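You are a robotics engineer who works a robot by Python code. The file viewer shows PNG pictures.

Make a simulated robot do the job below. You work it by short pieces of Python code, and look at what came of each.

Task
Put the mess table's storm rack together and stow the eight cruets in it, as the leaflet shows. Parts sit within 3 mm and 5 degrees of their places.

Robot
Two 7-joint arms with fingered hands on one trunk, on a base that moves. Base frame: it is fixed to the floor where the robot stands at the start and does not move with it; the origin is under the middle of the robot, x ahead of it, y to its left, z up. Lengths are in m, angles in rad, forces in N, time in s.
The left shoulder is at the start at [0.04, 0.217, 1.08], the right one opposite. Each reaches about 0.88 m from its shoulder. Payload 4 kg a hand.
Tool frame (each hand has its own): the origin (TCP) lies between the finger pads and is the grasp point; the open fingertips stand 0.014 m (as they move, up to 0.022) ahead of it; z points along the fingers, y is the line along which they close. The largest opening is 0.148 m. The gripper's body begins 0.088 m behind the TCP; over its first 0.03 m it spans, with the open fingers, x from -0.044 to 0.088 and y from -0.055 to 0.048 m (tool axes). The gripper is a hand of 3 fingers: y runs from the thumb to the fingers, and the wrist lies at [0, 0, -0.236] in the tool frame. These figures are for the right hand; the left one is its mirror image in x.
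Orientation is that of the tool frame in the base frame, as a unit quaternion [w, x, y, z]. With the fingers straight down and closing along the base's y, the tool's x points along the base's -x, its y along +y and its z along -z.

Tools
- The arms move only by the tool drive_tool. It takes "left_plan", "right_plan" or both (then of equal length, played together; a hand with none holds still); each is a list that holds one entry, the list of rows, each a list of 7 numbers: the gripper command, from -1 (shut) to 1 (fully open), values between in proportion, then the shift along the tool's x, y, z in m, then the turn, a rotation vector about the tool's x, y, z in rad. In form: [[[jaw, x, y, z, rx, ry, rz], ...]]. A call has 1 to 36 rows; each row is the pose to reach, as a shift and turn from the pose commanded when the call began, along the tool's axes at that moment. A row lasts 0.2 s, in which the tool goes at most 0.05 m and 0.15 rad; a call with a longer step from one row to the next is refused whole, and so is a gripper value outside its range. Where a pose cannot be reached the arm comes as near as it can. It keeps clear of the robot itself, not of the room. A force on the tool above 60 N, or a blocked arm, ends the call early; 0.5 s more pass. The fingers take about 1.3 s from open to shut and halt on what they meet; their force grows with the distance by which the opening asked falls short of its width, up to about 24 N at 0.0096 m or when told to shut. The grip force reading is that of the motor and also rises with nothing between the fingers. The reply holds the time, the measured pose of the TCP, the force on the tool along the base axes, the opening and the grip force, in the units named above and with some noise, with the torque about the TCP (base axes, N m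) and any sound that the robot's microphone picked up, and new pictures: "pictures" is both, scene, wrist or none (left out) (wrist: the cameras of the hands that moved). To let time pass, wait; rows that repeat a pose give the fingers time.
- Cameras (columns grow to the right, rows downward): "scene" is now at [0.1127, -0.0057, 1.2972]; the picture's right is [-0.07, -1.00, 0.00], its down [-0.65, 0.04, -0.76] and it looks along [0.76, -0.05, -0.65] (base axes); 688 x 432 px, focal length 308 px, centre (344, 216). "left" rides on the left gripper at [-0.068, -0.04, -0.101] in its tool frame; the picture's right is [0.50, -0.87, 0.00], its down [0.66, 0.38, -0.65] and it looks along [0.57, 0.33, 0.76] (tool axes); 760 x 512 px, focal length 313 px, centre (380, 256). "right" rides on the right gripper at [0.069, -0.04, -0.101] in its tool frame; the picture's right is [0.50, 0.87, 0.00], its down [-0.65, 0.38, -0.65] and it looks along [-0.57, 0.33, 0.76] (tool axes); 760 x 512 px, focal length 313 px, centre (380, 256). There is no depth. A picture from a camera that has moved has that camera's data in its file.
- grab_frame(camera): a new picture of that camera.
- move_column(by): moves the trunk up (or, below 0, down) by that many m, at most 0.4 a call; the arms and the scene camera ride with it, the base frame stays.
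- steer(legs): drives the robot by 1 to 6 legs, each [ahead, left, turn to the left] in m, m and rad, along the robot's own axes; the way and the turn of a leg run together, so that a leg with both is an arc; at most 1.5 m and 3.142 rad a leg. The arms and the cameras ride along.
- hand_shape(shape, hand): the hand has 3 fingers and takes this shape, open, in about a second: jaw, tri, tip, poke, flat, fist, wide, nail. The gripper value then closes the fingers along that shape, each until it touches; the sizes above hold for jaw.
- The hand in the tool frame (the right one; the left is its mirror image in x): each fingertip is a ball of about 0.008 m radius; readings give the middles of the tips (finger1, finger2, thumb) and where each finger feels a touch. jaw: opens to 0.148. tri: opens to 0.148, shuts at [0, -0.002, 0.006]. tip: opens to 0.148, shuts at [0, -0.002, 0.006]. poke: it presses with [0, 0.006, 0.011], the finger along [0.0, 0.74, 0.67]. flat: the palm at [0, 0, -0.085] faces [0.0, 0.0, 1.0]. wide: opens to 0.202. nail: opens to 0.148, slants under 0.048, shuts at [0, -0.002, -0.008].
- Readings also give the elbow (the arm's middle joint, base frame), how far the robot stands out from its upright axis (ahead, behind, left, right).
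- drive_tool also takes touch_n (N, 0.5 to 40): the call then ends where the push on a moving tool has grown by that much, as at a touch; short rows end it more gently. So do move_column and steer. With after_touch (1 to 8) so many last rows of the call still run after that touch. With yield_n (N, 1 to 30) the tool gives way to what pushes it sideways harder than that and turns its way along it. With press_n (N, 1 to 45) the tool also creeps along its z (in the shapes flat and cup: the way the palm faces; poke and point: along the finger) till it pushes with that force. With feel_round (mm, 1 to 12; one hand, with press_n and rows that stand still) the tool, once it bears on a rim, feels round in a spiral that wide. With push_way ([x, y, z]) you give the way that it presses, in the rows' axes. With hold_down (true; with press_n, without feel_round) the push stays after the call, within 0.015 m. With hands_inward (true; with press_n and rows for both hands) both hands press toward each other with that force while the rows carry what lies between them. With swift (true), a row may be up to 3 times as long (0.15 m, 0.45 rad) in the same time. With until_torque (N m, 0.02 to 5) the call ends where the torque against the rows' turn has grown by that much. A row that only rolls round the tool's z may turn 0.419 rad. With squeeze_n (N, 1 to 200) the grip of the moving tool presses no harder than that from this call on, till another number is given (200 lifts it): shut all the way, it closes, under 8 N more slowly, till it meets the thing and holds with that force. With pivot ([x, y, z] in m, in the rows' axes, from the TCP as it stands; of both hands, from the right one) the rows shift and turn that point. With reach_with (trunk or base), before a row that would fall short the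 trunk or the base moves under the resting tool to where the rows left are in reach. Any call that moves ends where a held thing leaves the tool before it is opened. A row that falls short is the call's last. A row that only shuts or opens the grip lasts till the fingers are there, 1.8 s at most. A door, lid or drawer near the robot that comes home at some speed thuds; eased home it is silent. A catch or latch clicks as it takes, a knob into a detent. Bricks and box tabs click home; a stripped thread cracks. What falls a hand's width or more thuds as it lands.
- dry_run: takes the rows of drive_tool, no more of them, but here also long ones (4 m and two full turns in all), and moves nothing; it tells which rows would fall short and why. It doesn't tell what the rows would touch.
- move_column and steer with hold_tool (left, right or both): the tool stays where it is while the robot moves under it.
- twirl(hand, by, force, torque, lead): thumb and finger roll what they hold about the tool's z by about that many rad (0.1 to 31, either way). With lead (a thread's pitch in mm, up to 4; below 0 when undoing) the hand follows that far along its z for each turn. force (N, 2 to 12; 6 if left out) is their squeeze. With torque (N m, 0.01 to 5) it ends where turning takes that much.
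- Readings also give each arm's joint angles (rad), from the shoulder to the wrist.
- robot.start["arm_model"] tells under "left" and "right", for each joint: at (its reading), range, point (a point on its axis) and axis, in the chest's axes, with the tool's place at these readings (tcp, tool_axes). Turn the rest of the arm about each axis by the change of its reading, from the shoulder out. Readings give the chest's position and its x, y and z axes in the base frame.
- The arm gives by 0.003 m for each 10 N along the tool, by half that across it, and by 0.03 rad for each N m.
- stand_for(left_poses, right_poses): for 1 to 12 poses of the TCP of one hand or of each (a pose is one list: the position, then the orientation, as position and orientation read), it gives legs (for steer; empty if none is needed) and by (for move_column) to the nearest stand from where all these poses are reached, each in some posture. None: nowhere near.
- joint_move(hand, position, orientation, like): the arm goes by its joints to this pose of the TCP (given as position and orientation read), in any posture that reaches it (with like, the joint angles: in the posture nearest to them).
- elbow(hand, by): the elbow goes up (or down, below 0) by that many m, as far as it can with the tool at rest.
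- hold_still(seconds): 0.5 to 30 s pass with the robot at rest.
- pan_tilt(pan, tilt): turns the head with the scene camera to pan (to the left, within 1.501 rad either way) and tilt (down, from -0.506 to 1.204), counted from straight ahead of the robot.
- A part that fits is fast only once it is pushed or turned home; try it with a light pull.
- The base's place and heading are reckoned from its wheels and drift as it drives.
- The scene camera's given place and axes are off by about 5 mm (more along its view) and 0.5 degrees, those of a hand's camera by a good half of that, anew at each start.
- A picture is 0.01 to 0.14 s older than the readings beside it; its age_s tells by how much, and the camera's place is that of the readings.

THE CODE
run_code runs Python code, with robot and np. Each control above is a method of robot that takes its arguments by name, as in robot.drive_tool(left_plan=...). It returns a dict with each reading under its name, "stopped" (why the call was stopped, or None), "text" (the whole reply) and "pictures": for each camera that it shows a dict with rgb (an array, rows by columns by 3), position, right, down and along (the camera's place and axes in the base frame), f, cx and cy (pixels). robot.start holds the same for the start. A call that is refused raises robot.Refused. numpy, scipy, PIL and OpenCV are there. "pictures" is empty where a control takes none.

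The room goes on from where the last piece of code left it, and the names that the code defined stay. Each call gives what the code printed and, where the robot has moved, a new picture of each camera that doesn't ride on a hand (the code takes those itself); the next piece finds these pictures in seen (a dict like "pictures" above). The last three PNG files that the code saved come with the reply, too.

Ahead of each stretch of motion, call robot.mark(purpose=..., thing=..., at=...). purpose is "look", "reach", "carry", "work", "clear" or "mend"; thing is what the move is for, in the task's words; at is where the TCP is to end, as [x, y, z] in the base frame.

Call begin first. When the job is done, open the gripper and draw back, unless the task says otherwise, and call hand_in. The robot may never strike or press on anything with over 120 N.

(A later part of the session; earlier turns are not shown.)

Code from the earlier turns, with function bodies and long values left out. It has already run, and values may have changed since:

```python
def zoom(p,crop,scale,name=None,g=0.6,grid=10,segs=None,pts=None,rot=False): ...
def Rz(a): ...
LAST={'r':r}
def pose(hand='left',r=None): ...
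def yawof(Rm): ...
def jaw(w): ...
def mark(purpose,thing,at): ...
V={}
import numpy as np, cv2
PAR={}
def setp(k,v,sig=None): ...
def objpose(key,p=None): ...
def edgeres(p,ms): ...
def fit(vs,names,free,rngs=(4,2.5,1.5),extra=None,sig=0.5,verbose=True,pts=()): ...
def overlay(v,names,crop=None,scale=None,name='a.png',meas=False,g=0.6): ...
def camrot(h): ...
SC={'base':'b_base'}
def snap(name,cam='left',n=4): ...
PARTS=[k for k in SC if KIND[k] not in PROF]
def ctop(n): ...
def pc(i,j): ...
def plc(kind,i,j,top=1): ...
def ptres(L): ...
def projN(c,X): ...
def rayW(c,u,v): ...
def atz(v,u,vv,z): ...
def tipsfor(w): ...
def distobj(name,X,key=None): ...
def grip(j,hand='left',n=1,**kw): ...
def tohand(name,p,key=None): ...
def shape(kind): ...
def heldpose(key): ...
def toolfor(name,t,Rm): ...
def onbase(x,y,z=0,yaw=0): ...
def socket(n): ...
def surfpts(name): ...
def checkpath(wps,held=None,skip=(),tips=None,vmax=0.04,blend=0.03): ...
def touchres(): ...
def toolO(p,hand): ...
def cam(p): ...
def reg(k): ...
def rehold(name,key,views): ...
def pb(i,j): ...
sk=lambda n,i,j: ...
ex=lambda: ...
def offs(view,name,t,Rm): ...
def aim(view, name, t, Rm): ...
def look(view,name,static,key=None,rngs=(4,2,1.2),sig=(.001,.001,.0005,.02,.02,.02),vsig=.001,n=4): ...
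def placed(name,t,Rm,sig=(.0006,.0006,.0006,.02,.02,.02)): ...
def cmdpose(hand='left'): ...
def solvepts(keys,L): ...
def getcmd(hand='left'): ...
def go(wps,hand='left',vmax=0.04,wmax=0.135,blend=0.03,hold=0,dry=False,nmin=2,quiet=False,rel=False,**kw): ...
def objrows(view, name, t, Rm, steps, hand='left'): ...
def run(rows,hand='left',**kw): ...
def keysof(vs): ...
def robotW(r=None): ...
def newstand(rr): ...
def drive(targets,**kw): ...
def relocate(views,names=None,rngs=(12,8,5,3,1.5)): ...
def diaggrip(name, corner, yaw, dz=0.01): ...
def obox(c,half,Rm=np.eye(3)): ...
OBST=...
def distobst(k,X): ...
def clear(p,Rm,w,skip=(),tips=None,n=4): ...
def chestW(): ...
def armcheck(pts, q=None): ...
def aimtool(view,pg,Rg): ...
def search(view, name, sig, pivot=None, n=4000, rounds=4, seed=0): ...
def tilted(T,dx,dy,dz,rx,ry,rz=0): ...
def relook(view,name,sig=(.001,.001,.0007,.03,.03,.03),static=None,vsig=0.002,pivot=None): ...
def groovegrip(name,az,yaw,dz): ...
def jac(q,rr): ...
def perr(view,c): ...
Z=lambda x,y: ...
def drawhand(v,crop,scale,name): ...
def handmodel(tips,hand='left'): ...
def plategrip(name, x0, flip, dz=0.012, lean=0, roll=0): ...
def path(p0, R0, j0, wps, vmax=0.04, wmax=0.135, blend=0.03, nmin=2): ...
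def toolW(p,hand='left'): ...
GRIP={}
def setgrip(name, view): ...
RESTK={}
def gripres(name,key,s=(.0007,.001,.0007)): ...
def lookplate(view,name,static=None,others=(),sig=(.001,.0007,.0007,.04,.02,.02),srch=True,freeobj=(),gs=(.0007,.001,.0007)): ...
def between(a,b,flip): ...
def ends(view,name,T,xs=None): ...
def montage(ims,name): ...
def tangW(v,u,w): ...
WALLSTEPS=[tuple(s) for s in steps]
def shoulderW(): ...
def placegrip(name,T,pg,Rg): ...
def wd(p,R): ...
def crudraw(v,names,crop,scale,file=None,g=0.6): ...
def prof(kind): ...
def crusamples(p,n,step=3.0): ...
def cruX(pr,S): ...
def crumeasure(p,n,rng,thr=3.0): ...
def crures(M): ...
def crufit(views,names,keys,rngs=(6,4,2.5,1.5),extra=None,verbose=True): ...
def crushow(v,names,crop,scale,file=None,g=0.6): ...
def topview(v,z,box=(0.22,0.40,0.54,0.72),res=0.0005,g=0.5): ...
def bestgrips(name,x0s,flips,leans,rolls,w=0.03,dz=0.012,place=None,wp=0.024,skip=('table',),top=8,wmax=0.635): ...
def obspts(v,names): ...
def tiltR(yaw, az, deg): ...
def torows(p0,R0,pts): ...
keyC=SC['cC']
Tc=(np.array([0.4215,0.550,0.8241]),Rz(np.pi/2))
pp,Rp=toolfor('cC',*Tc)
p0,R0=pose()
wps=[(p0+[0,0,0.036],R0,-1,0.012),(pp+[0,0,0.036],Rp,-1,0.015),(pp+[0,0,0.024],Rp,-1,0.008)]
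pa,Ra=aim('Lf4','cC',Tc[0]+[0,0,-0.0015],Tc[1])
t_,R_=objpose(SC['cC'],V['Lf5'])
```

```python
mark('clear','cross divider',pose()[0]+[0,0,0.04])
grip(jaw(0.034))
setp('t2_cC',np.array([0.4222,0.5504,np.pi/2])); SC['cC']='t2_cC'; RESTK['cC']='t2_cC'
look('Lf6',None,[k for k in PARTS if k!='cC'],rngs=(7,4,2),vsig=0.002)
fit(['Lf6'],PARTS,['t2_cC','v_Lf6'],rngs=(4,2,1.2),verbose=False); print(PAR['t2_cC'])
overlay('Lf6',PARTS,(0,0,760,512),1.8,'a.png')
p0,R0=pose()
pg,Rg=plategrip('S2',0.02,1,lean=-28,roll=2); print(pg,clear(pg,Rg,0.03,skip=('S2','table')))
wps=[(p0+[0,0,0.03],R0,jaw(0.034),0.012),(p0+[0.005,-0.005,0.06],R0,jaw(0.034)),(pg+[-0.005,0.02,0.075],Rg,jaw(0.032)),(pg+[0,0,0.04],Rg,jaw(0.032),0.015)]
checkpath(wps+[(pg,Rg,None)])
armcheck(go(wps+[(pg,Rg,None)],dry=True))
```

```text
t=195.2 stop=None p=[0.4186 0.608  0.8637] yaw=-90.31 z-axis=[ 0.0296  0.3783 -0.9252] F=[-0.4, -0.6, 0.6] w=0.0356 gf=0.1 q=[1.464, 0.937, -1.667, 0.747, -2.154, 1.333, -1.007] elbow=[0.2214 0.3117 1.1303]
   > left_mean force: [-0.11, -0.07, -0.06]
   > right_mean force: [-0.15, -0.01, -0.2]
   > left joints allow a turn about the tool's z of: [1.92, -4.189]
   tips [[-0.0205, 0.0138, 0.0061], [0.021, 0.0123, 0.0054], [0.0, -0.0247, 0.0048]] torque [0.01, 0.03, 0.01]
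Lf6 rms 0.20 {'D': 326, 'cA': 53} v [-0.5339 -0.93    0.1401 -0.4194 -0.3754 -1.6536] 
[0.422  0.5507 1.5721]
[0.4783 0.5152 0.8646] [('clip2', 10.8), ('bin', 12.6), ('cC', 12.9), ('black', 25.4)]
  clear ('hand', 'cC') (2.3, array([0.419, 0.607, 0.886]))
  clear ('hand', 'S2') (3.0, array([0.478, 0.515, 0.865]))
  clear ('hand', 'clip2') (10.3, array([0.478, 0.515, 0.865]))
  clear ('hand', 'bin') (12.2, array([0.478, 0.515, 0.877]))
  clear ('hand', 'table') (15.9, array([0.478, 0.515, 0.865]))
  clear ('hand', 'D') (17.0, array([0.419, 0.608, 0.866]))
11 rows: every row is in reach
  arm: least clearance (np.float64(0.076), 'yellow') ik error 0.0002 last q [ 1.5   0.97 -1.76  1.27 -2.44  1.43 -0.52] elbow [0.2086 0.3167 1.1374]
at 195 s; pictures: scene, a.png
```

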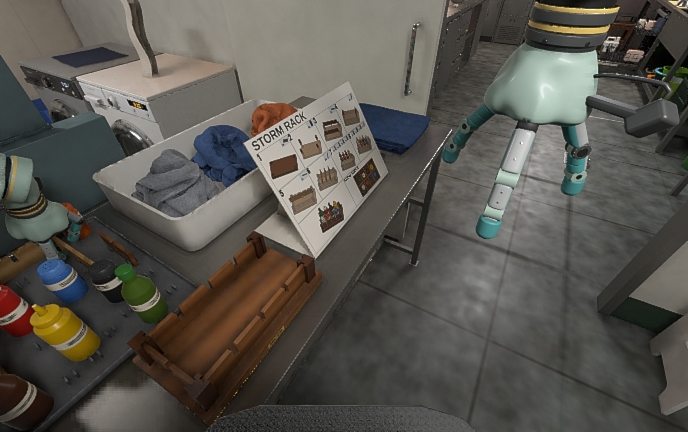

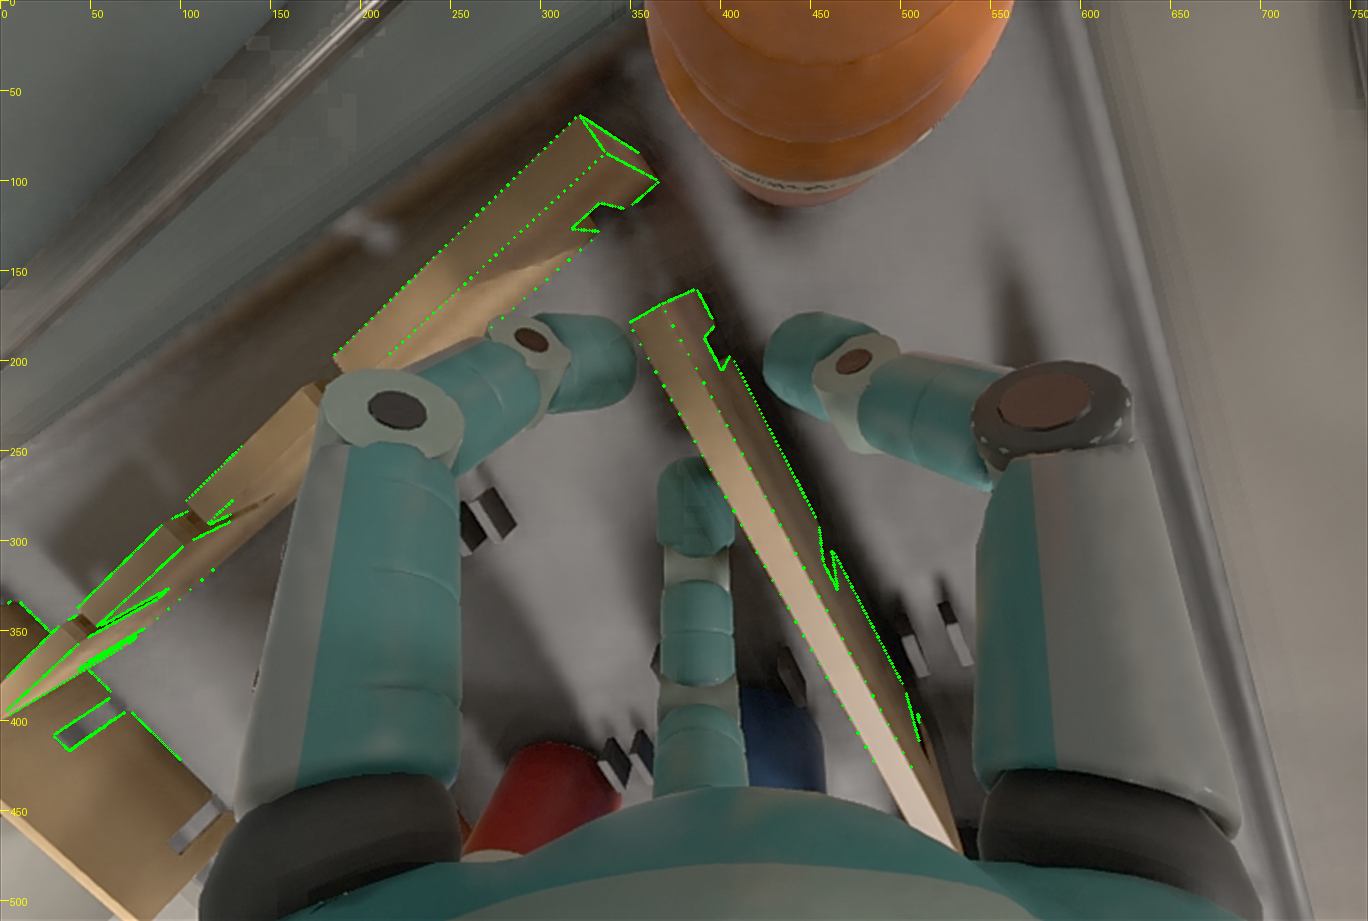

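```python
wps=[(p0+[-0.001,0,0.012],R0,jaw(0.042),0.008),(p0+[-0.001,0,0.045],R0,jaw(0.042),0.015),(p0+[0.005,-0.012,0.065],R0,jaw(0.04)),(pg+[-0.005,0.015,0.072],Rg,jaw(0.034)),(pg+[0,0,0.04],Rg,jaw(0.034),0.015)]
checkpath(wps,blend=0.02)
mark('reach','second short wall',pg)
go(wps,blend=0.02)
look('Lg1',None,[k for k in PARTS],rngs=(7,4,2),vsig=0.002)
fit(['Lg1'],PARTS,['t_S2','v_Lg1'],rngs=(2,1.2),verbose=False); print(PAR['t_S2'])
im=overlay('Lg1',PARTS,(0,0,760,512),1.8,'a.png'); zoom(V['Lg1'],(400,0,760,512),2,'b.png',pts=obspts('Lg1',['bin']))
```

```text
clear ('hand', 'cC') (3.2, array([0.418, 0.608, 0.866]))
  clear ('hand', 'bin') (12.2, array([0.478, 0.515, 0.905]))
  clear ('hand', 'S2') (12.6, array([0.478, 0.515, 0.905]))
  clear ('hand', 'D') (16.4, array([0.418, 0.608, 0.866]))
  clear ('hand', 'table') (18.4, array([0.418, 0.608, 0.866]))
  clear ('hand', 'orange') (22.5, array([0.418, 0.608, 0.886]))
t=197.8 stop=None p=[0.4798 0.5158 0.9062] yaw=-91.95 z-axis=[ 0.0543  0.4626 -0.8849] F=[-0.6, 0.0, 0.6] w=0.0333 gf=0.1 q=[1.6, 0.993, -1.763, 1.311, -2.44, 1.525, -0.583] elbow=[0.2    0.3176 1.1562]
   > left joints allow a turn about the tool's z of: [2.618, -3.84]
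Lg1 rms 0.29 {'S2': 226, 'D': 431, 'cA': 92, 'cB': 30, 'cC': 163} v [-1.0852 -0.8885 -0.2932  0.2075  0.8159  0.2184] 
[0.4815 0.4979 1.5262]
at 198 s; pictures: scene, a.png, b.png
```

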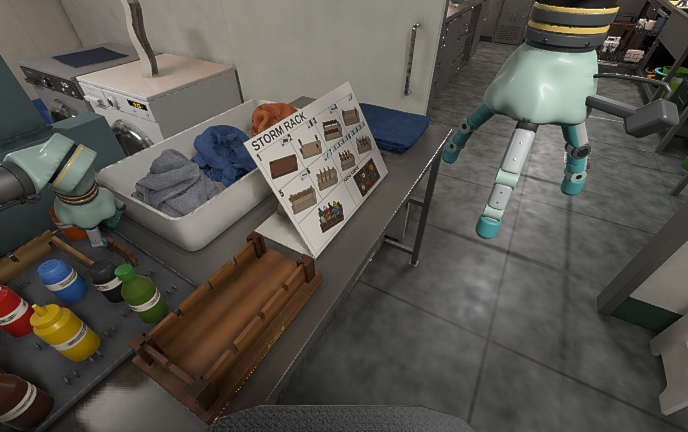

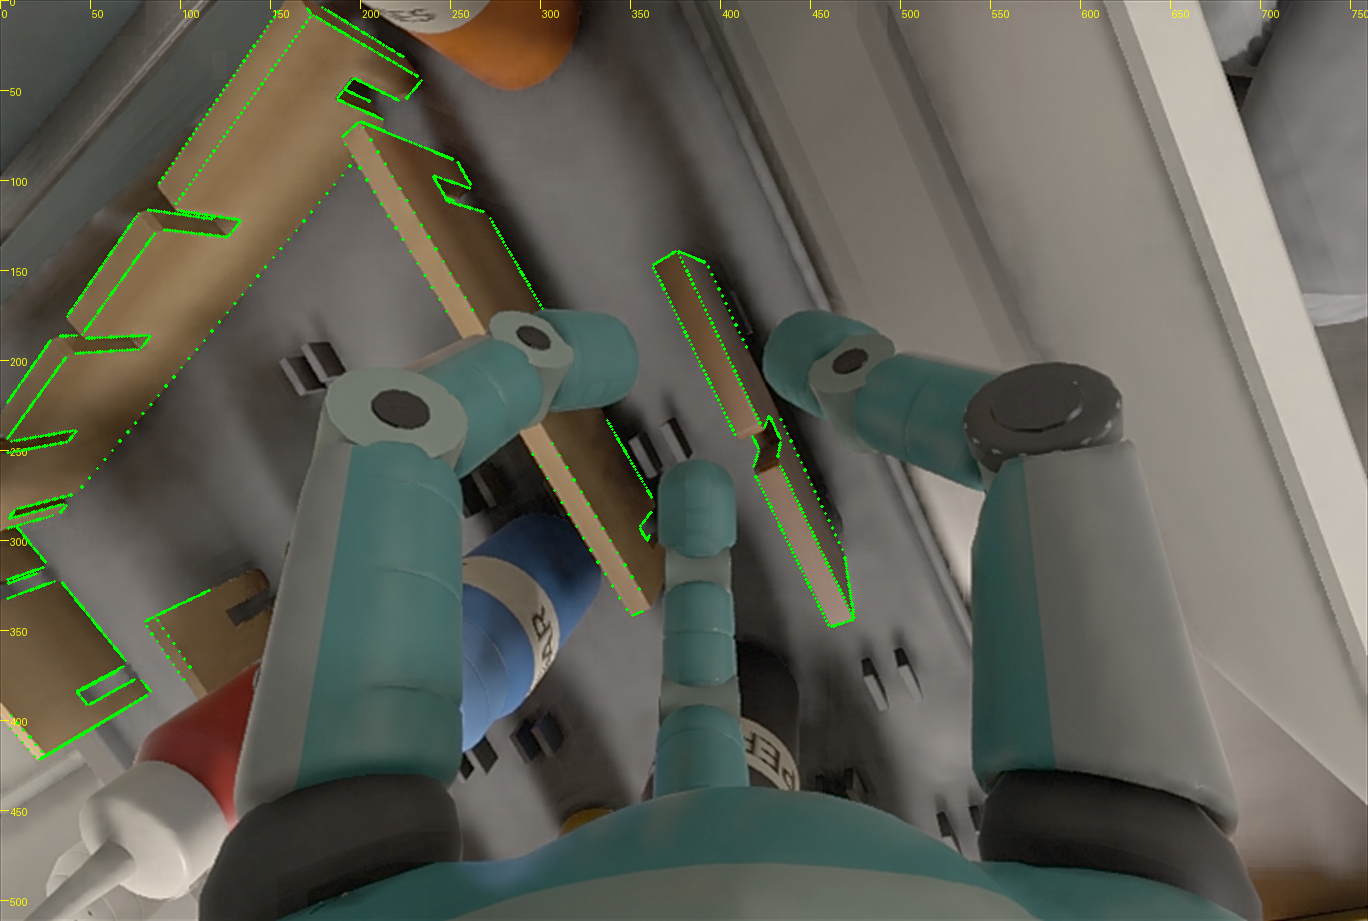

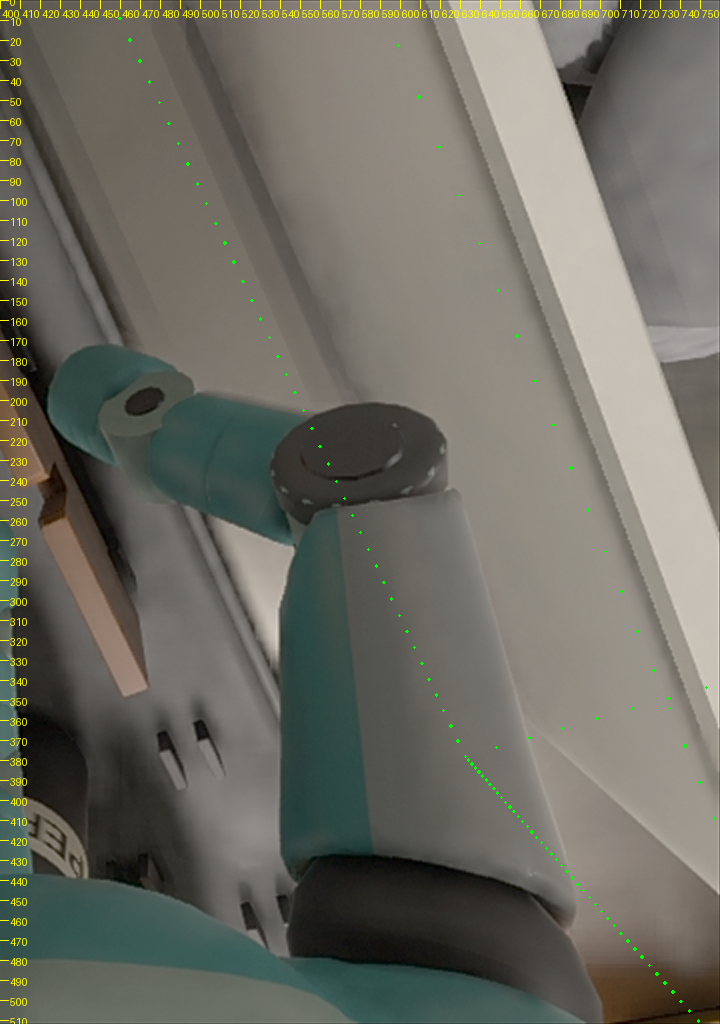

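```python
def pickplate(name,v1,pg,Rg,w,pre=(0,0,0.018),tol=0.003):
    v2=v1[:2]+'2'; v3=v1[:2]+'3'
    pa,Ra=aimtool(v1,pg+Rg@[0,0.001,0],Rg)
    go([(pa+np.array(pre),Ra,jaw(w),0.012),(pa,Ra,jaw(w),0.007)])
    look(v2,None,[k for k in PARTS],rngs=(7,4,2),vsig=0.002)
    e=toolW(V[v2])[0]-pg; print('error',e); setgrip(name,v2); print(GRIP[name])
    if np.abs(e).max()<tol:
        grip(-1,squeeze_n=4); grip(-1,squeeze_n=200)
        snap(v3); look(v3,None,[k for k in PARTS if k!=name],rngs=(7,4,2),vsig=0.002)
        tohand(name,V[v3]); V[v3]['sc']=dict(SC); lookplate(v3,name); print(objpose(SC[name],V[v3]))
        overlay(v3,PARTS,(0,0,760,512),1.8,'a.png'); return True
    overlay(v2,PARTS,(0,0,760,512),1.8,'a.png')
pg,Rg=plategrip('S2',0.02,1,lean=-28,roll=3); print(clear(pg,Rg,0.034,skip=('S2',)))
if pickplate('S2','Lg1',pg,Rg,0.034):
    T=between('p3','p4',0); print(T[0], np.linalg.norm(objpose(SC['p3'])[0]-objpose(SC['p4'])[0]))
    ph,Rh_=toolfor('S2',*tilted(T,3.5,0,54.2+12,0,-12)); print(ph,yawof(Rh_),Rh_[:,2])
    p0,R0=pose()
    wps=[(p0+[0,0.0,0.025],R0,-1,0.01),(p0+[0.0,-0.005,0.06],R0,-1,0.025),(np.array([p0[0]+0.005,p0[1]-0.04,1.0]),R0,-1),(np.array([0.51,0.30,1.0]),Rh_,-1),(ph+[-0.02,0.0,0.035],Rh_,-1),(ph,Rh_,-1,0.012)]
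    checkpath(wps,held='S2')
    armcheck(go(wps,dry=True))
```

```text
[('clip2', 9.3), ('cC', 11.8), ('bin', 12.9), ('table', 15.2)]
t=199.4 stop=None p=[0.4787 0.5151 0.8648] yaw=-91.76 z-axis=[ 0.0705  0.4666 -0.8816] F=[0.3, 0.8, 0.7] w=0.0333 gf=0.1 q=[1.501, 0.995, -1.738, 1.3, -2.445, 1.415, -0.51] elbow=[0.1985 0.3155 1.1393]
   > left joints allow a turn about the tool's z of: [2.618, -3.84]
Lg2 rms 0.43 {'S2': 265, 'D': 179, 'cA': 10, 'cB': 75, 'cC': 233} v [-0.9552  0.8221 -0.8005 -0.603  -1.1872 -0.587 ] 
error [-0.0003  0.0006 -0.0005]
(array([0.0201, 0.    , 0.0356]), array([ 0.   , -0.004,  0.005]))
t=200.9 stop=None p=[0.4787 0.515  0.8647] yaw=-91.76 z-axis=[ 0.0705  0.4666 -0.8816] F=[0.1, 0.4, 0.1] w=0.0069 gf=4.0 q=[1.501, 0.995, -1.738, 1.3, -2.445, 1.415, -0.508] elbow=[0.1985 0.3155 1.1393]
   > left_mean force: [-0.03, -0.32, -0.21]
   > left_touch: [[-0.0079, -0.0008, 0.006], [0.0091, 0.0005, 0.0058], [-0.0001, -0.0074, 0.0059]]
   > right_mean force: [-0.04, -0.15, -0.47]
   > left joints allow a turn about the tool's z of: [2.618, -3.84]
   tips [[-0.0083, 0.0069, 0.006], [0.0095, 0.0071, 0.0046], [-0.0003, -0.013, 0.0071]] torque [-0.02, 0.0, 0.02]
t=201.6 stop=None p=[0.4786 0.5149 0.8646] yaw=-91.76 z-axis=[ 0.0705  0.4666 -0.8816] F=[1.2, -0.6, -0.1] w=0.007 gf=24.5 q=[1.501, 0.995, -1.738, 1.3, -2.445, 1.415, -0.508] elbow=[0.1985 0.3155 1.1393]
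   > left_mean force: [0.36, 0.26, -0.14]
   > left_touch: [-, -, [0.0001, -0.0067, 0.0059]]
   > right_mean force: [-0.21, -0.36, 0.02]
   > left joints allow a turn about the tool's z of: [2.618, -3.84]
   tips [[-0.0055, 0.0063, 0.0039], [0.005, 0.0055, 0.0047], [0.0, -0.0121, 0.0063]] torque [0.02, 0.03, 0.02]
Lg3 rms 0.33 {'D': 178, 'cA': 9, 'cB': 83, 'cC': 203} v [-0.8845  0.9288 -0.6621 -1.1485 -1.397  -0.1623] 
Lg3 rms 0.33 {'D': 178, 'cA': 9, 'cB': 83, 'cC': 204} v [-0.8847  0.9284 -0.6625 -1.1477 -1.3952 -0.1646] 
   Lg3 rms 0.39 {'D': 172, 'cA': 9, 'cB': 83, 'cC': 203, 'S2': 254}
   held [ 0.0342  0.0025 -0.0263 -0.0405 -0.4805 -3.1394] slip [-0.1388  0.3293 -1.0015]
(array([0.4812, 0.4977, 0.8249]), array([[ 0.0448, -0.9989, -0.0133],
       [ 0.999 ,  0.0449, -0.0059],
       [ 0.0065, -0.013 ,  0.9999]]))
[0.635  0.1388 0.8453] 0.13565800924303587
[0.6268 0.157  0.9488] -83.74458894177664 [ 0.2266  0.4611 -0.858 ]
  clear ('hand', 'cC') (7.0, array([0.479, 0.515, 0.867]))
  clear ('S2', 'p3') (11.2, array([0.627, 0.157, 0.949]))
  clear ('S2', 'p4') (11.4, array([0.627, 0.157, 0.949]))
  clear ('hand', 'bin') (17.5, array([0.479, 0.513, 0.899]))
  clear ('S2', 'L1') (19.3, array([0.627, 0.157, 0.949]))
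  clear ('S2', 'L2') (19.8, array([0.627, 0.157, 0.949]))
20 rows: every row is in reach
  arm: least clearance (np.float64(0.076), 'yellow') ik error 0.0002 last q [ 1.67  0.47 -1.72  1.87 -2.7   2.05  0.24] elbow [0.3753 0.2422 1.1858]
at 202 s; pictures: scene, a.png
```

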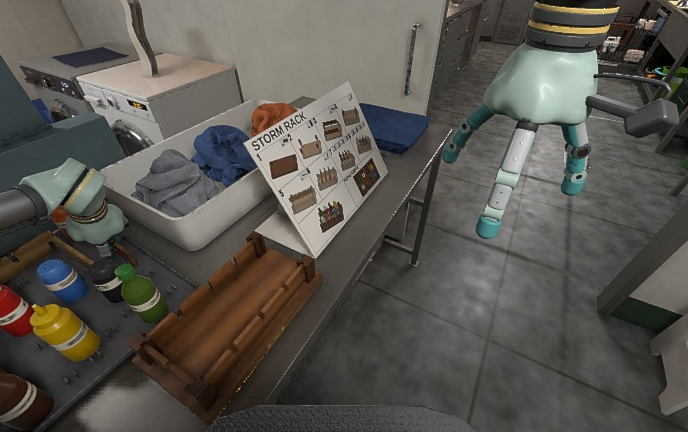

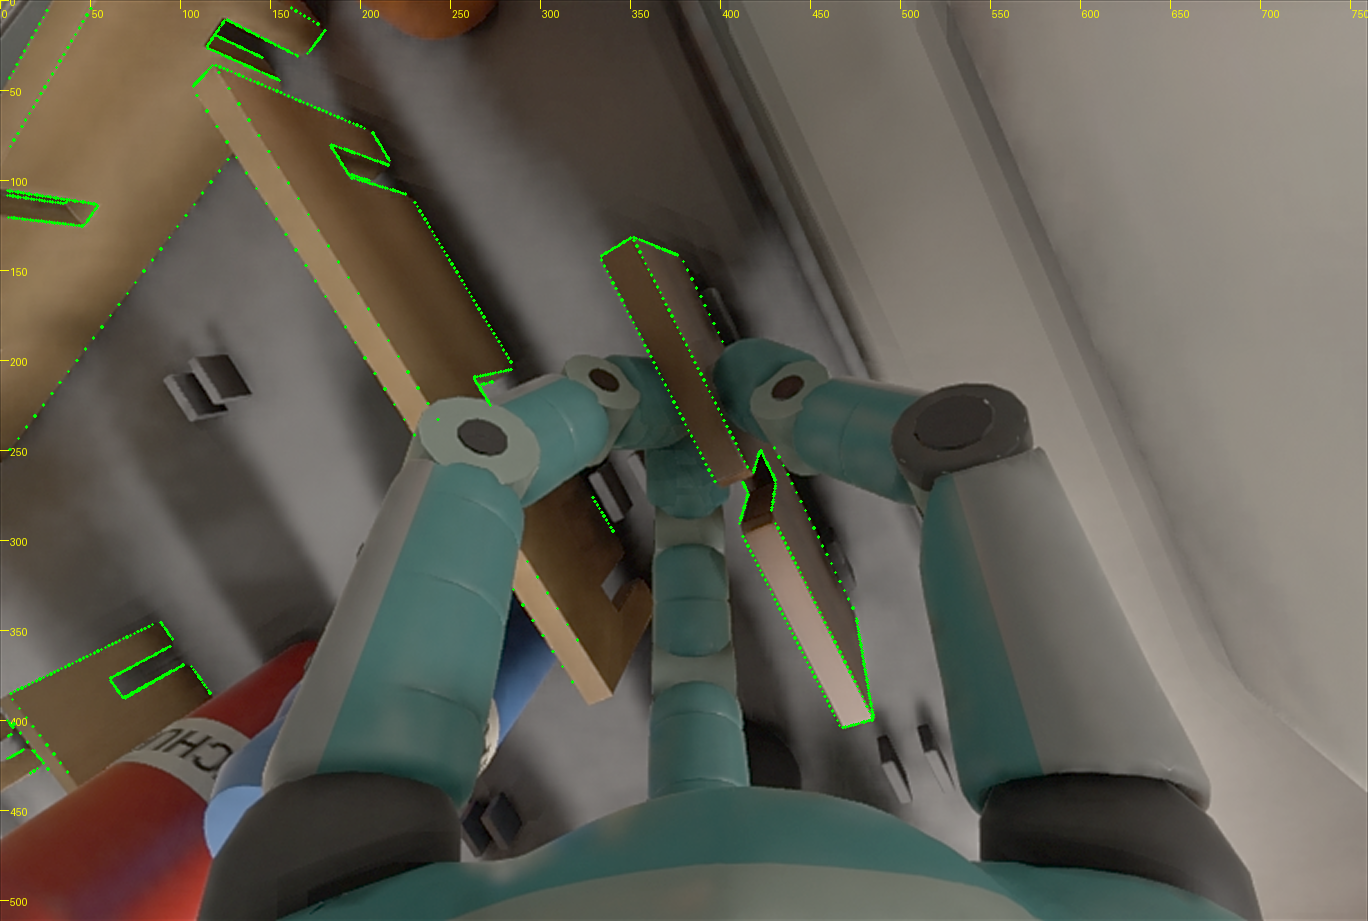

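```python
mark('carry','second short wall',toolfor('S2',*T)[0])
go(wps)
lookplate('Lg4','S2',others=('scene','right'))
ends('Lg4','S2',tilted(T,3.5,0,54.2+12,0,-12))
overlay('Lg4',PARTS,(0,0,760,512),1.8,'a.png'); overlay('Rg4',PARTS,(420,170,620,370),5,'b.png')
for dz in (55,30,0):
    print(dz,clear(*toolfor('S2',*tilted(T,0,0,dz,0,0)),0.008,tips=LAST['r']['left_fingertips']))
```

```text
t=206.9 stop=None p=[0.6276 0.1553 0.9499] yaw=-83.73 z-axis=[ 0.2242  0.4588 -0.8598] F=[0.0, 0.5, 0.1] w=0.007 gf=23.7 q=[1.733, 0.461, -1.803, 1.895, -2.618, 1.974, 0.326] elbow=[0.3758 0.2398 1.2086]
   > left_touch: [-, -, [0.0003, -0.0074, 0.0066]]
   > left joints allow a turn about the tool's z of: [3.84, -2.793]
Lg4 rms 0.35 {'base': 68, 'p1': 44, 'p3': 33, 'p4': 47, 'L1': 87, 'L2': 330, 'S1': 79} v [-1.7985  0.7179  0.217  -0.5114 -7.9819 -0.3679] 
   Lg4 rms 0.35 {'base': 65, 'p1': 45, 'p3': 34, 'p4': 44, 'L1': 85, 'L2': 328, 'S1': 78, 'S2': 251}
   Sg4 rms 0.22 {'base': 110, 'p1': 30, 'p2': 31, 'p3': 31, 'p4': 24, 'L1': 154, 'L2': 126, 'S1': 37, 'D': 51, 'cB': 1, 'cC': 38, 'S2': 28}
   Rg4 rms 0.23 {'base': 63, 'p2': 56, 'p3': 27, 'p4': 9, 'L1': 68, 'L2': 10, 'S1': 8, 'D': 2, 'cB': 9, 'S2': 43}
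   held [ 0.0339  0.0023 -0.0264 -0.0416 -0.4719 -3.1434] slip [-0.1997  0.3843 -1.1216]
   x=-0.059 at [0.638 0.08  0.911] off [-0.932  -0.8031  0.7941]
   x=+0.059 at [0.639 0.198 0.912] off [-0.7155 -0.8066  1.4848]
   turn [ 0.3336 -0.2735 -0.106 ]
55 [('leaflet', 25.1), ('p4', 39.4), ('L2', 49.7), ('p3', 55.0)]
30 [('leaflet', 17.4), ('p4', 23.8), ('L2', 34.1), ('p3', 38.7)]
0 [('leaflet', 8.4), ('p4', 16.7), ('base', 23.2), ('L2', 23.7)]
at 207 s; pictures: scene, a.png, b.png
```

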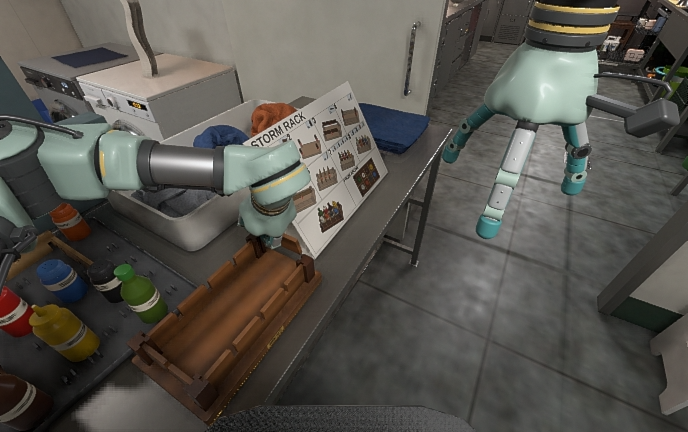

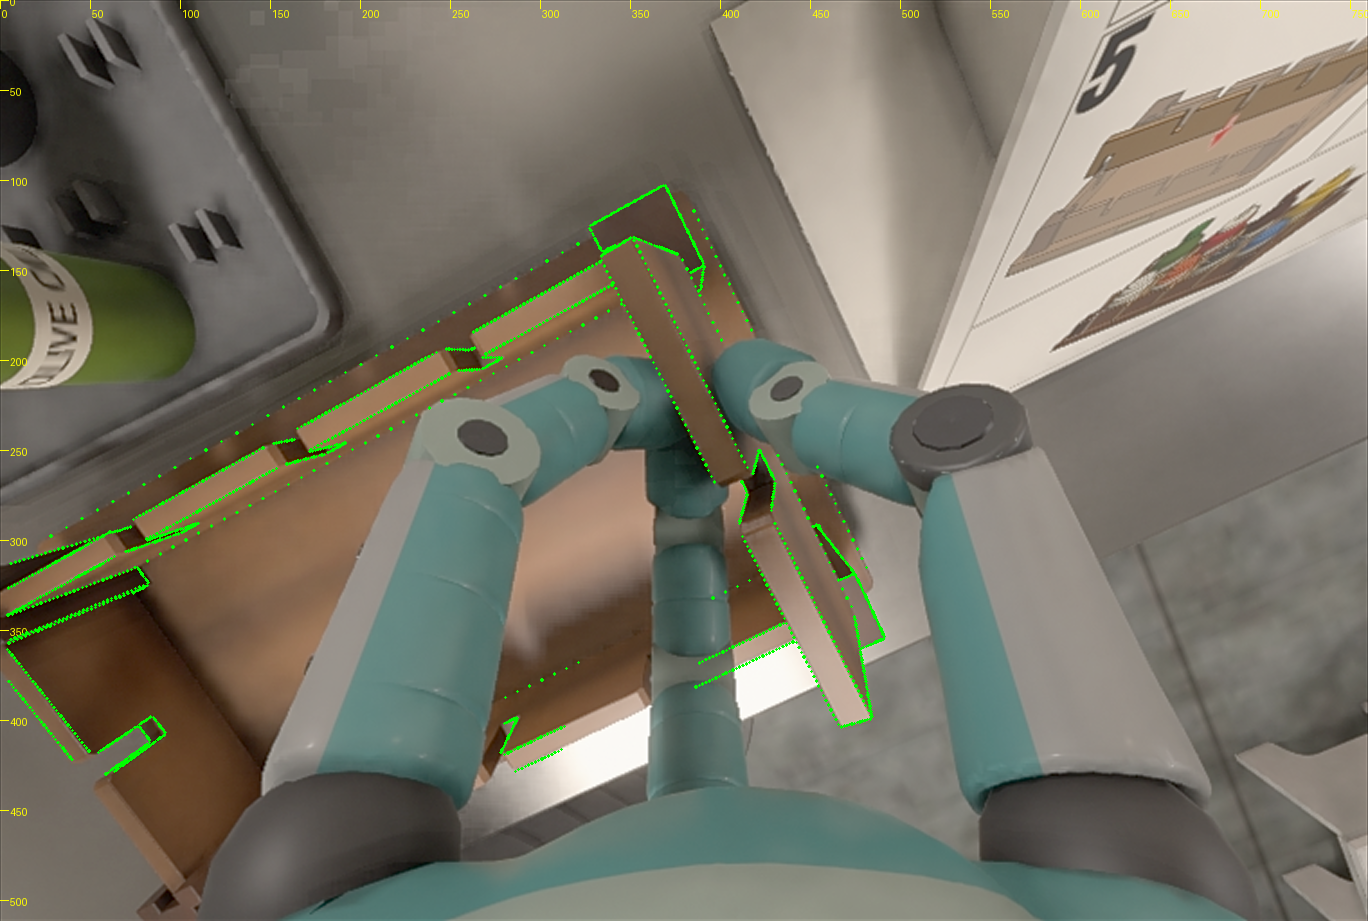

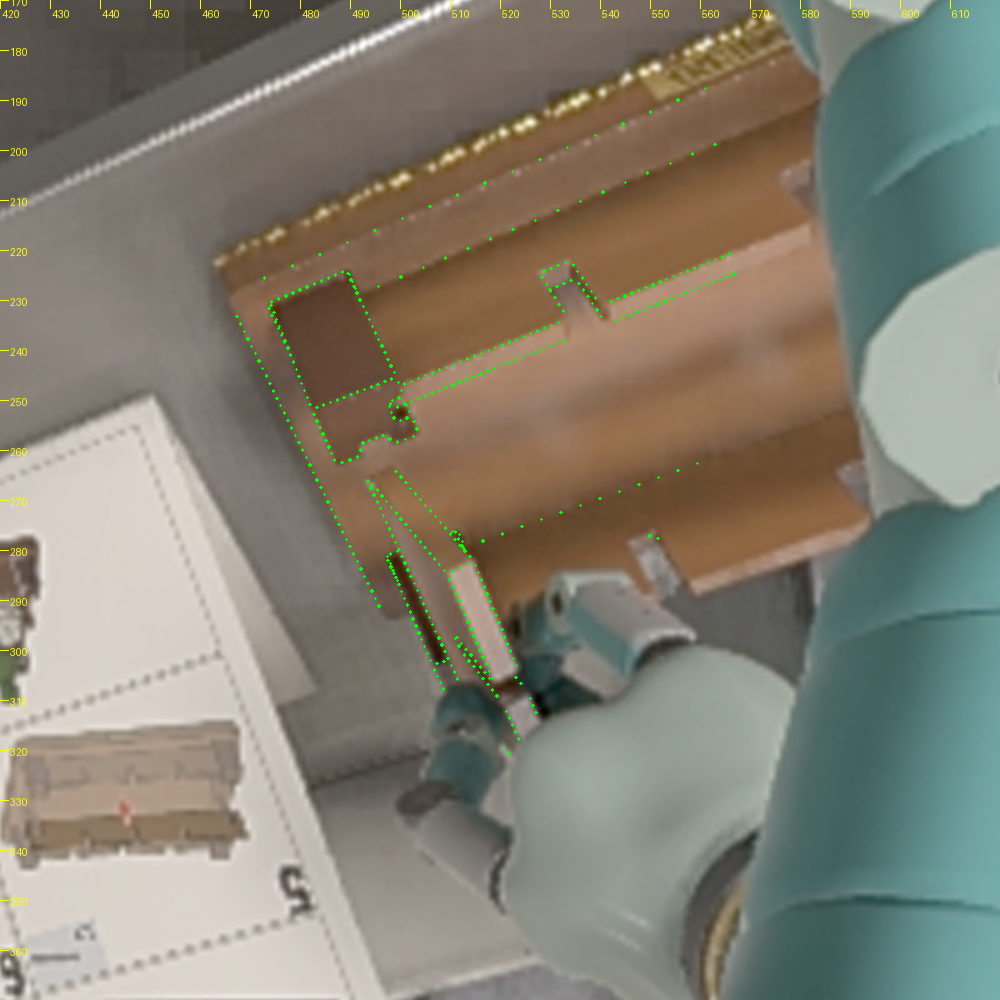

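```python
pa,Ra=aim('Lg4','S2',*tilted(T,3.6,0,54.2+2,0,-12))
go([(pa,Ra,-1,0.007)])
lookplate('Lg5','S2',others=('scene','right'))
ends('Lg5','S2',tilted(T,3.6,0,54.2+2,0,-12))
e=offs('Lg5','S2',*tilted(T,3.6,0,54.2+2,0,-12))
if np.abs(e[0][:2]).max()<1.5 and abs(e[0][2])<2.5 and np.abs(e[1]).max()<1:
    st2=[(-s[1],0,s[2]-0.5,0,s[3],0) for s in WALLSTEPS]
    rows,way=objrows('Lg5','S2',*T,st2)
    mark('work','second short wall',toolfor('S2',*T)[0])
    rr=run(rows,press_n=2.5,push_way=way)
    lookplate('Lg6','S2',others=('scene','right'))
    ends('Lg6','S2',T)
    overlay('Lg6',PARTS,(280,60,560,420),3,'a.png'); overlay('Rg6',PARTS,(420,170,620,370),5,'b.png')
```

```text
t=208.0 stop=None p=[0.6293 0.1546 0.9404] yaw=-84.14 z-axis=[ 0.2183  0.4555 -0.863 ] F=[0.5, 0.5, 0.0] w=0.007 gf=23.7 q=[1.738, 0.445, -1.852, 1.88, -2.583, 1.913, 0.37] elbow=[0.381  0.237  1.2123]
   > left_touch: [-, -, [0.0003, -0.0068, 0.0062]]
   > left joints allow a turn about the tool's z of: [3.84, -2.793]
Lg5 rms 0.33 {'base': 64, 'p1': 35, 'p3': 40, 'p4': 58, 'L1': 70, 'L2': 342, 'S1': 60} v [-1.703   0.4989 -0.9784 -0.4858 -7.7946 -0.0784] 
   Lg5 rms 0.35 {'base': 61, 'p1': 35, 'p3': 36, 'p4': 52, 'L1': 68, 'L2': 341, 'S1': 60, 'S2': 245}
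   Sg5 rms 0.22 {'base': 108, 'p1': 30, 'p2': 33, 'p3': 31, 'p4': 23, 'L1': 151, 'L2': 131, 'S1': 37, 'D': 53, 'cB': 2, 'cC': 38, 'S2': 26}
   Rg5 rms 0.21 {'base': 62, 'p2': 56, 'p3': 27, 'p4': 8, 'L1': 69, 'L2': 11, 'S1': 5, 'D': 2, 'cB': 9, 'S2': 43}
   held [ 0.034   0.0024 -0.0264 -0.0407 -0.4753 -3.1433] slip [-0.2523  0.404  -1.0118]
   x=-0.059 at [0.638 0.08  0.901] off [ 0.2376 -1.8466  0.5297]
   x=+0.059 at [0.639 0.198 0.902] off [ 0.6145 -1.8485  0.4049]
   turn [-0.0594  0.2173 -0.1827]
at 208 s; pictures: scene
```

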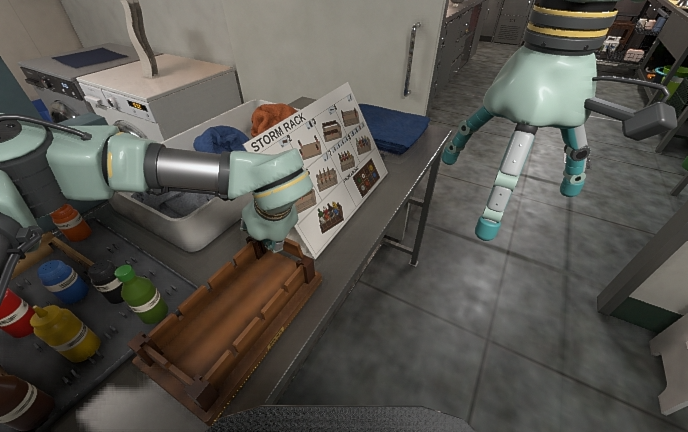

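```python
print(pa,getcmd()[0],pose()[0],cmdpose('left')[0])
print([l for l in LAST['r']['text'].split('\n') if 'chest' in l or 'robot x' in l or 'trunk' in l])
print([l for l in V['Lg4']['r']['text'].split('\n') if 'chest' in l or 'robot x' in l or 'trunk' in l])
lookplate('Lg5b','S2',others=('scene','right'))
ends('Lg5b','S2',tilted(T,3.6,0,54.2+2,0,-12)); print(toolW(V['Lg5'])[0],toolW(V['Lg5b'])[0],V['Lg5']['position'],V['Lg5b']['position'])
```

```text
[0.6287 0.1563 0.9387] [0.6287 0.1563 0.9387] [0.6293 0.1546 0.9404] [0.6287 0.1561 0.9389]
['trunk travel left (down, up): [-0.329, 0.176]', 'robot x, y, heading: [0.9226, -0.6469, 0.771]', 'chest position: [0.9249, -0.6447, 1.1587]', 'chest axes: [[0.7171, 0.697, -0.0047], [-0.697, 0.7171, 0.0004], [0.0036, 0.003, 1.0]]']
['trunk travel left (down, up): [-0.329, 0.176]', 'robot x, y, heading: [0.9226, -0.6469, 0.771]', 'chest position: [0.9254, -0.6439, 1.1573]', 'chest axes: [[0.7171, 0.697, -0.0046], [-0.697, 0.7171, 0.0004], [0.0036, 0.0029, 1.0]]']
Lg5b rms 0.33 {'base': 64, 'p1': 35, 'p3': 41, 'p4': 58, 'L1': 69, 'L2': 342, 'S1': 59} v [-1.7029  0.5032 -0.9859 -0.5192 -7.7684 -0.0751] 
   Lg5b rms 0.35 {'base': 61, 'p1': 35, 'p3': 36, 'p4': 51, 'L1': 69, 'L2': 340, 'S1': 60, 'S2': 247}
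   Sg5b rms 0.22 {'base': 108, 'p1': 30, 'p2': 33, 'p3': 31, 'p4': 23, 'L1': 150, 'L2': 129, 'S1': 37, 'D': 54, 'cB': 2, 'cC': 38, 'S2': 26}
   Rg5b rms 0.21 {'base': 62, 'p2': 56, 'p3': 27, 'p4': 8, 'L1': 70, 'L2': 10, 'S1': 4, 'D': 2, 'cB': 9, 'S2': 43}
   held [ 0.034   0.0024 -0.0264 -0.0407 -0.4754 -3.1433] slip [-0.2527  0.4034 -1.0102]
   x=-0.059 at [0.638 0.08  0.901] off [ 0.2342 -1.845   0.5316]
   x=+0.059 at [0.639 0.198 0.902] off [ 0.6133 -1.8469  0.3963]
   turn [-0.0645  0.2162 -0.1837]
[0.6276 0.1551 0.9393] [0.6276 0.1551 0.9393] [ 1.2185 -0.1344  1.0668] [ 1.2185 -0.1344  1.0668]
at 208 s; pictures: scene
```

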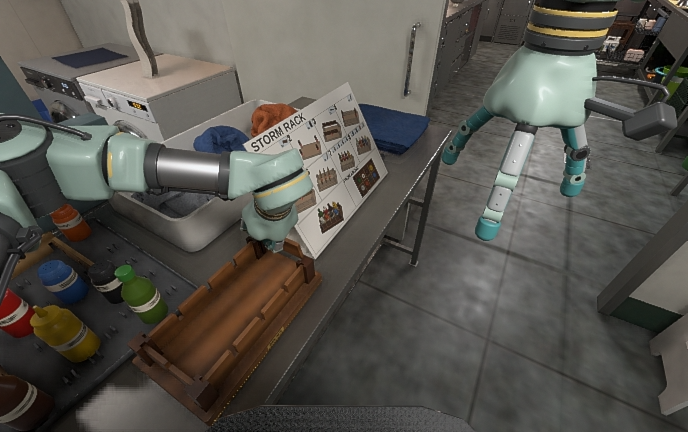

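```python
st2=[(-s[1],-0.9,s[2]-0.5,0,s[3],0) for s in WALLSTEPS]
rows,way=objrows('Lg5b','S2',*T,st2)
mark('work','second short wall',toolfor('S2',*T)[0])
rr=run(rows,press_n=2.5,push_way=way)
lookplate('Lg6','S2',others=('scene','right'))
ends('Lg6','S2',T); print(getcmd()[0],pose()[0])
overlay('Lg6',PARTS,(280,60,560,420),3,'a.png'); overlay('Rg6',PARTS,(420,170,620,370),5,'b.png')
```

```text
t=211.3 stop=None p=[0.631  0.1557 0.9293] yaw=-89.46 z-axis=[ 0.0335  0.4559 -0.8894] F=[-0.2, 0.3, -0.8] w=0.007 gf=24.1 q=[1.749, 0.344, -1.897, 1.676, -2.431, 1.963, 0.171] elbow=[0.4057 0.2124 1.2152]
   > left_touch: [-, -, [0.0003, -0.0066, 0.0055]]
   > left joints allow a turn about the tool's z of: [3.491, -3.142]
Lg6 rms 0.49 {'base': 108, 'p1': 93, 'p3': 76, 'p4': 88, 'L1': 85, 'L2': 294, 'S1': 99} v [ 0.2048  0.1156 -0.6176  2.9921 -3.3555 -0.5001] 
   Lg6 rms 0.44 {'base': 103, 'p1': 82, 'p3': 73, 'p4': 85, 'L1': 83, 'L2': 292, 'S1': 88, 'S2': 250}
   Sg6 rms 0.25 {'base': 101, 'p1': 30, 'p2': 33, 'p3': 30, 'p4': 19, 'L1': 153, 'L2': 133, 'S1': 37, 'D': 24, 'cC': 35, 'S2': 24}
   Rg6 rms 0.27 {'base': 66, 'p2': 55, 'p3': 25, 'p4': 9, 'L1': 70, 'L2': 14, 'S1': 7, 'D': 2, 'cB': 9, 'S2': 19}
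   held [ 0.0338  0.0023 -0.0263 -0.0425 -0.4743 -3.1437] slip [-0.3412  0.3542 -1.1398]
   x=-0.059 at [0.635 0.08  0.845] off [ 0.2593 -0.8511 44.3921]
   x=+0.059 at [0.635 0.198 0.845] off [-0.6857 -0.8514 44.3851]
   turn [-0.0035  0.3023  0.458 ]
[0.6318 0.1558 0.9295] [0.631  0.1557 0.9293]
at 211 s; pictures: scene, a.png, b.png
```

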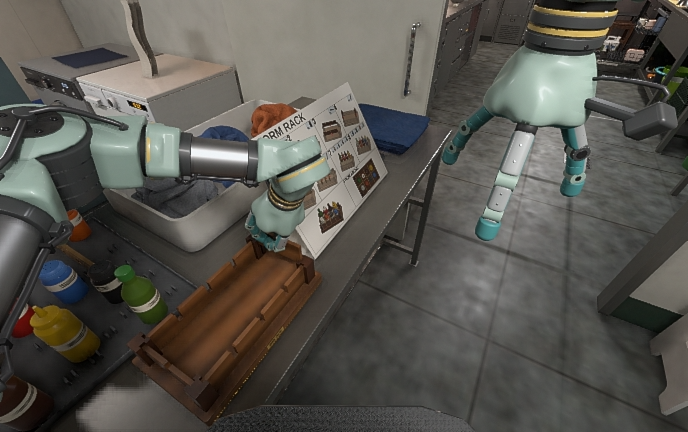

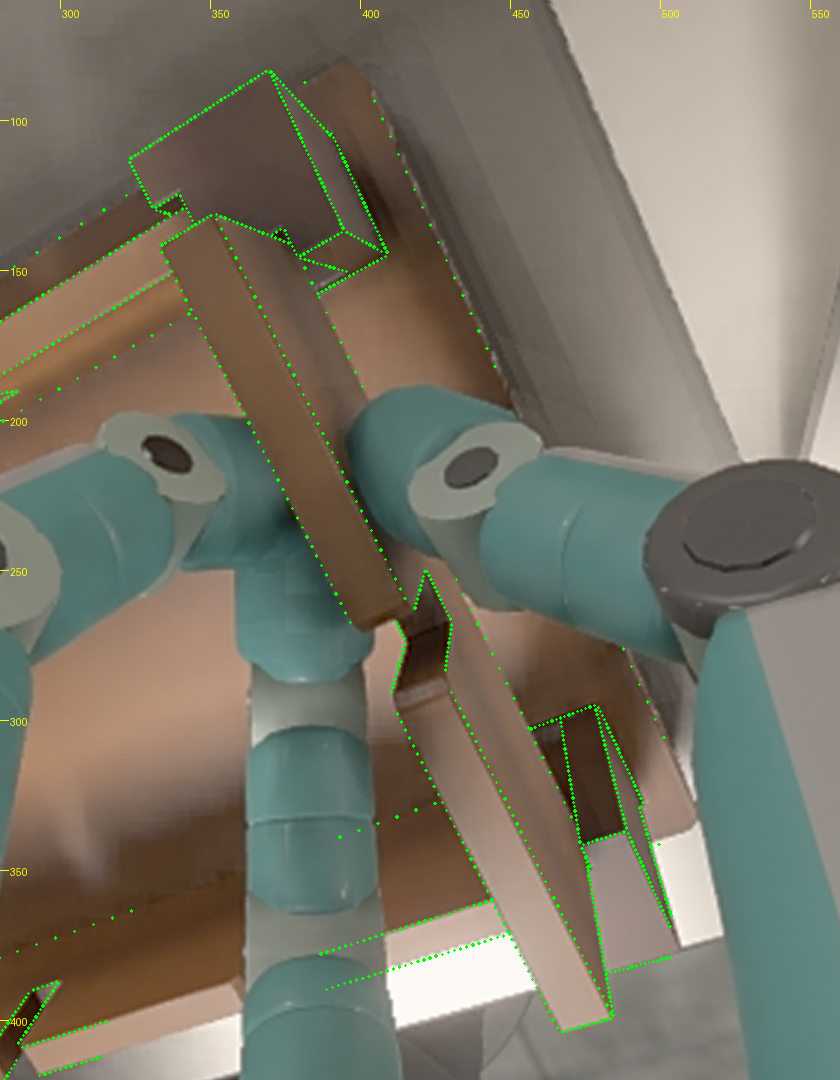

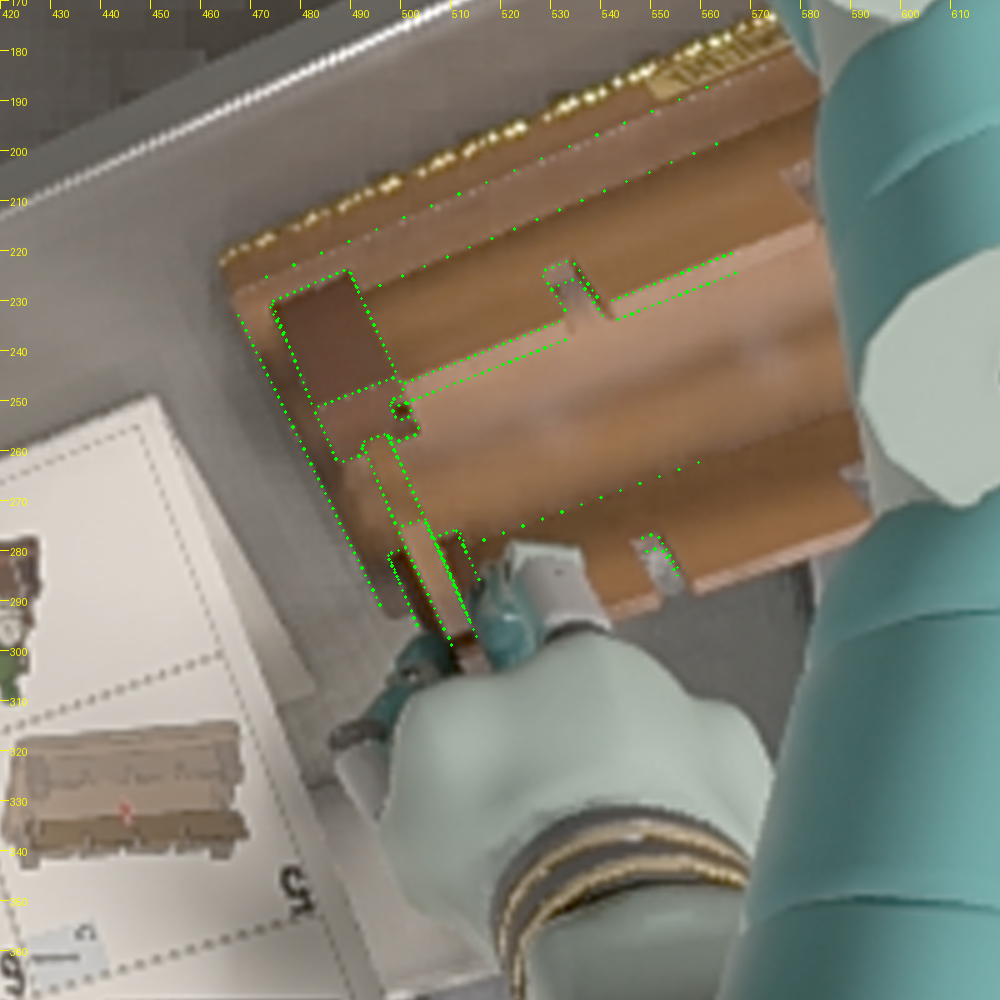

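```python
pa,Ra=aim('Lg6','S2',*tilted(T,0,-0.4,-2.5,0,0))
go([(pa,Ra,-1)],rel=True,vmax=0.005,touch_n=5)
lookplate('Lg7','S2',others=('scene','right'),srch=False)
ends('Lg7','S2',T)
print(clear(*toolW(V['Lg7']),0.026,skip=('S2',)))
overlay('Lg7',PARTS,(200,0,760,460),2.2,'a.png'); overlay('Rg7',PARTS,(420,170,620,370),5,'b.png')
```

```text
t=214.3 stop=stopped in row 11 (left hand): the force on the tool changed by as much as was asked; the commanded pose now lies on the row's line, as far along as the tool got p=[0.6334 0.1557 0.8847] yaw=-89.61 z-axis=[ 0.0427  0.4546 -0.8897] F=[-1.3, -0.8, 1.8] w=0.007 gf=24.4 q=[1.663, 0.339, -1.916, 1.66, -2.484, 1.902, 0.225] elbow=[0.4105 0.2096 1.1838]
   > left_touch: [-, -, [0.0004, -0.0072, 0.0054]]
   > left joints allow a turn about the tool's z of: [3.491, -2.967]
   > stopped in row 11 (left hand): the force on the tool changed by as much as was asked; the commanded pose now lies on the row's line, as far along as the tool got
Lg7 rms 0.41 {'base': 109, 'p1': 28, 'p3': 126, 'p4': 180, 'L1': 19, 'L2': 342, 'S1': 54} v [-1.3965  0.7627  0.1197  2.6104 -5.5249  1.1843] 
   Lg7 rms 0.40 {'base': 104, 'p1': 28, 'p3': 118, 'p4': 181, 'L1': 18, 'L2': 340, 'S1': 54, 'S2': 189}
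   Sg7 rms 0.25 {'base': 98, 'p1': 30, 'p2': 31, 'p3': 29, 'p4': 5, 'L1': 150, 'L2': 122, 'S1': 37, 'D': 34, 'cB': 1, 'cC': 24, 'S2': 10}
   Rg7 rms 0.29 {'base': 58, 'p2': 54, 'p3': 27, 'L1': 70, 'L2': 6, 'S1': 4, 'D': 2, 'cB': 9, 'S2': 14}
   held [ 0.0353  0.0021 -0.0269 -0.0374 -0.4895 -3.1385] slip [ 0.7415  0.8318 -0.0593]
   x=-0.059 at [0.635 0.08  0.845] off [ 0.961  -1.3574  0.488 ]
   x=+0.059 at [0.635 0.198 0.845] off [ 0.3305 -1.3699 -1.2822]
   turn [-0.8587 -0.5706  0.3099]
[('leaflet', 5.6), ('p4', 6.5), ('p3', 10.0), ('L1', 10.4)]
at 214 s; pictures: scene, a.png, b.png
```

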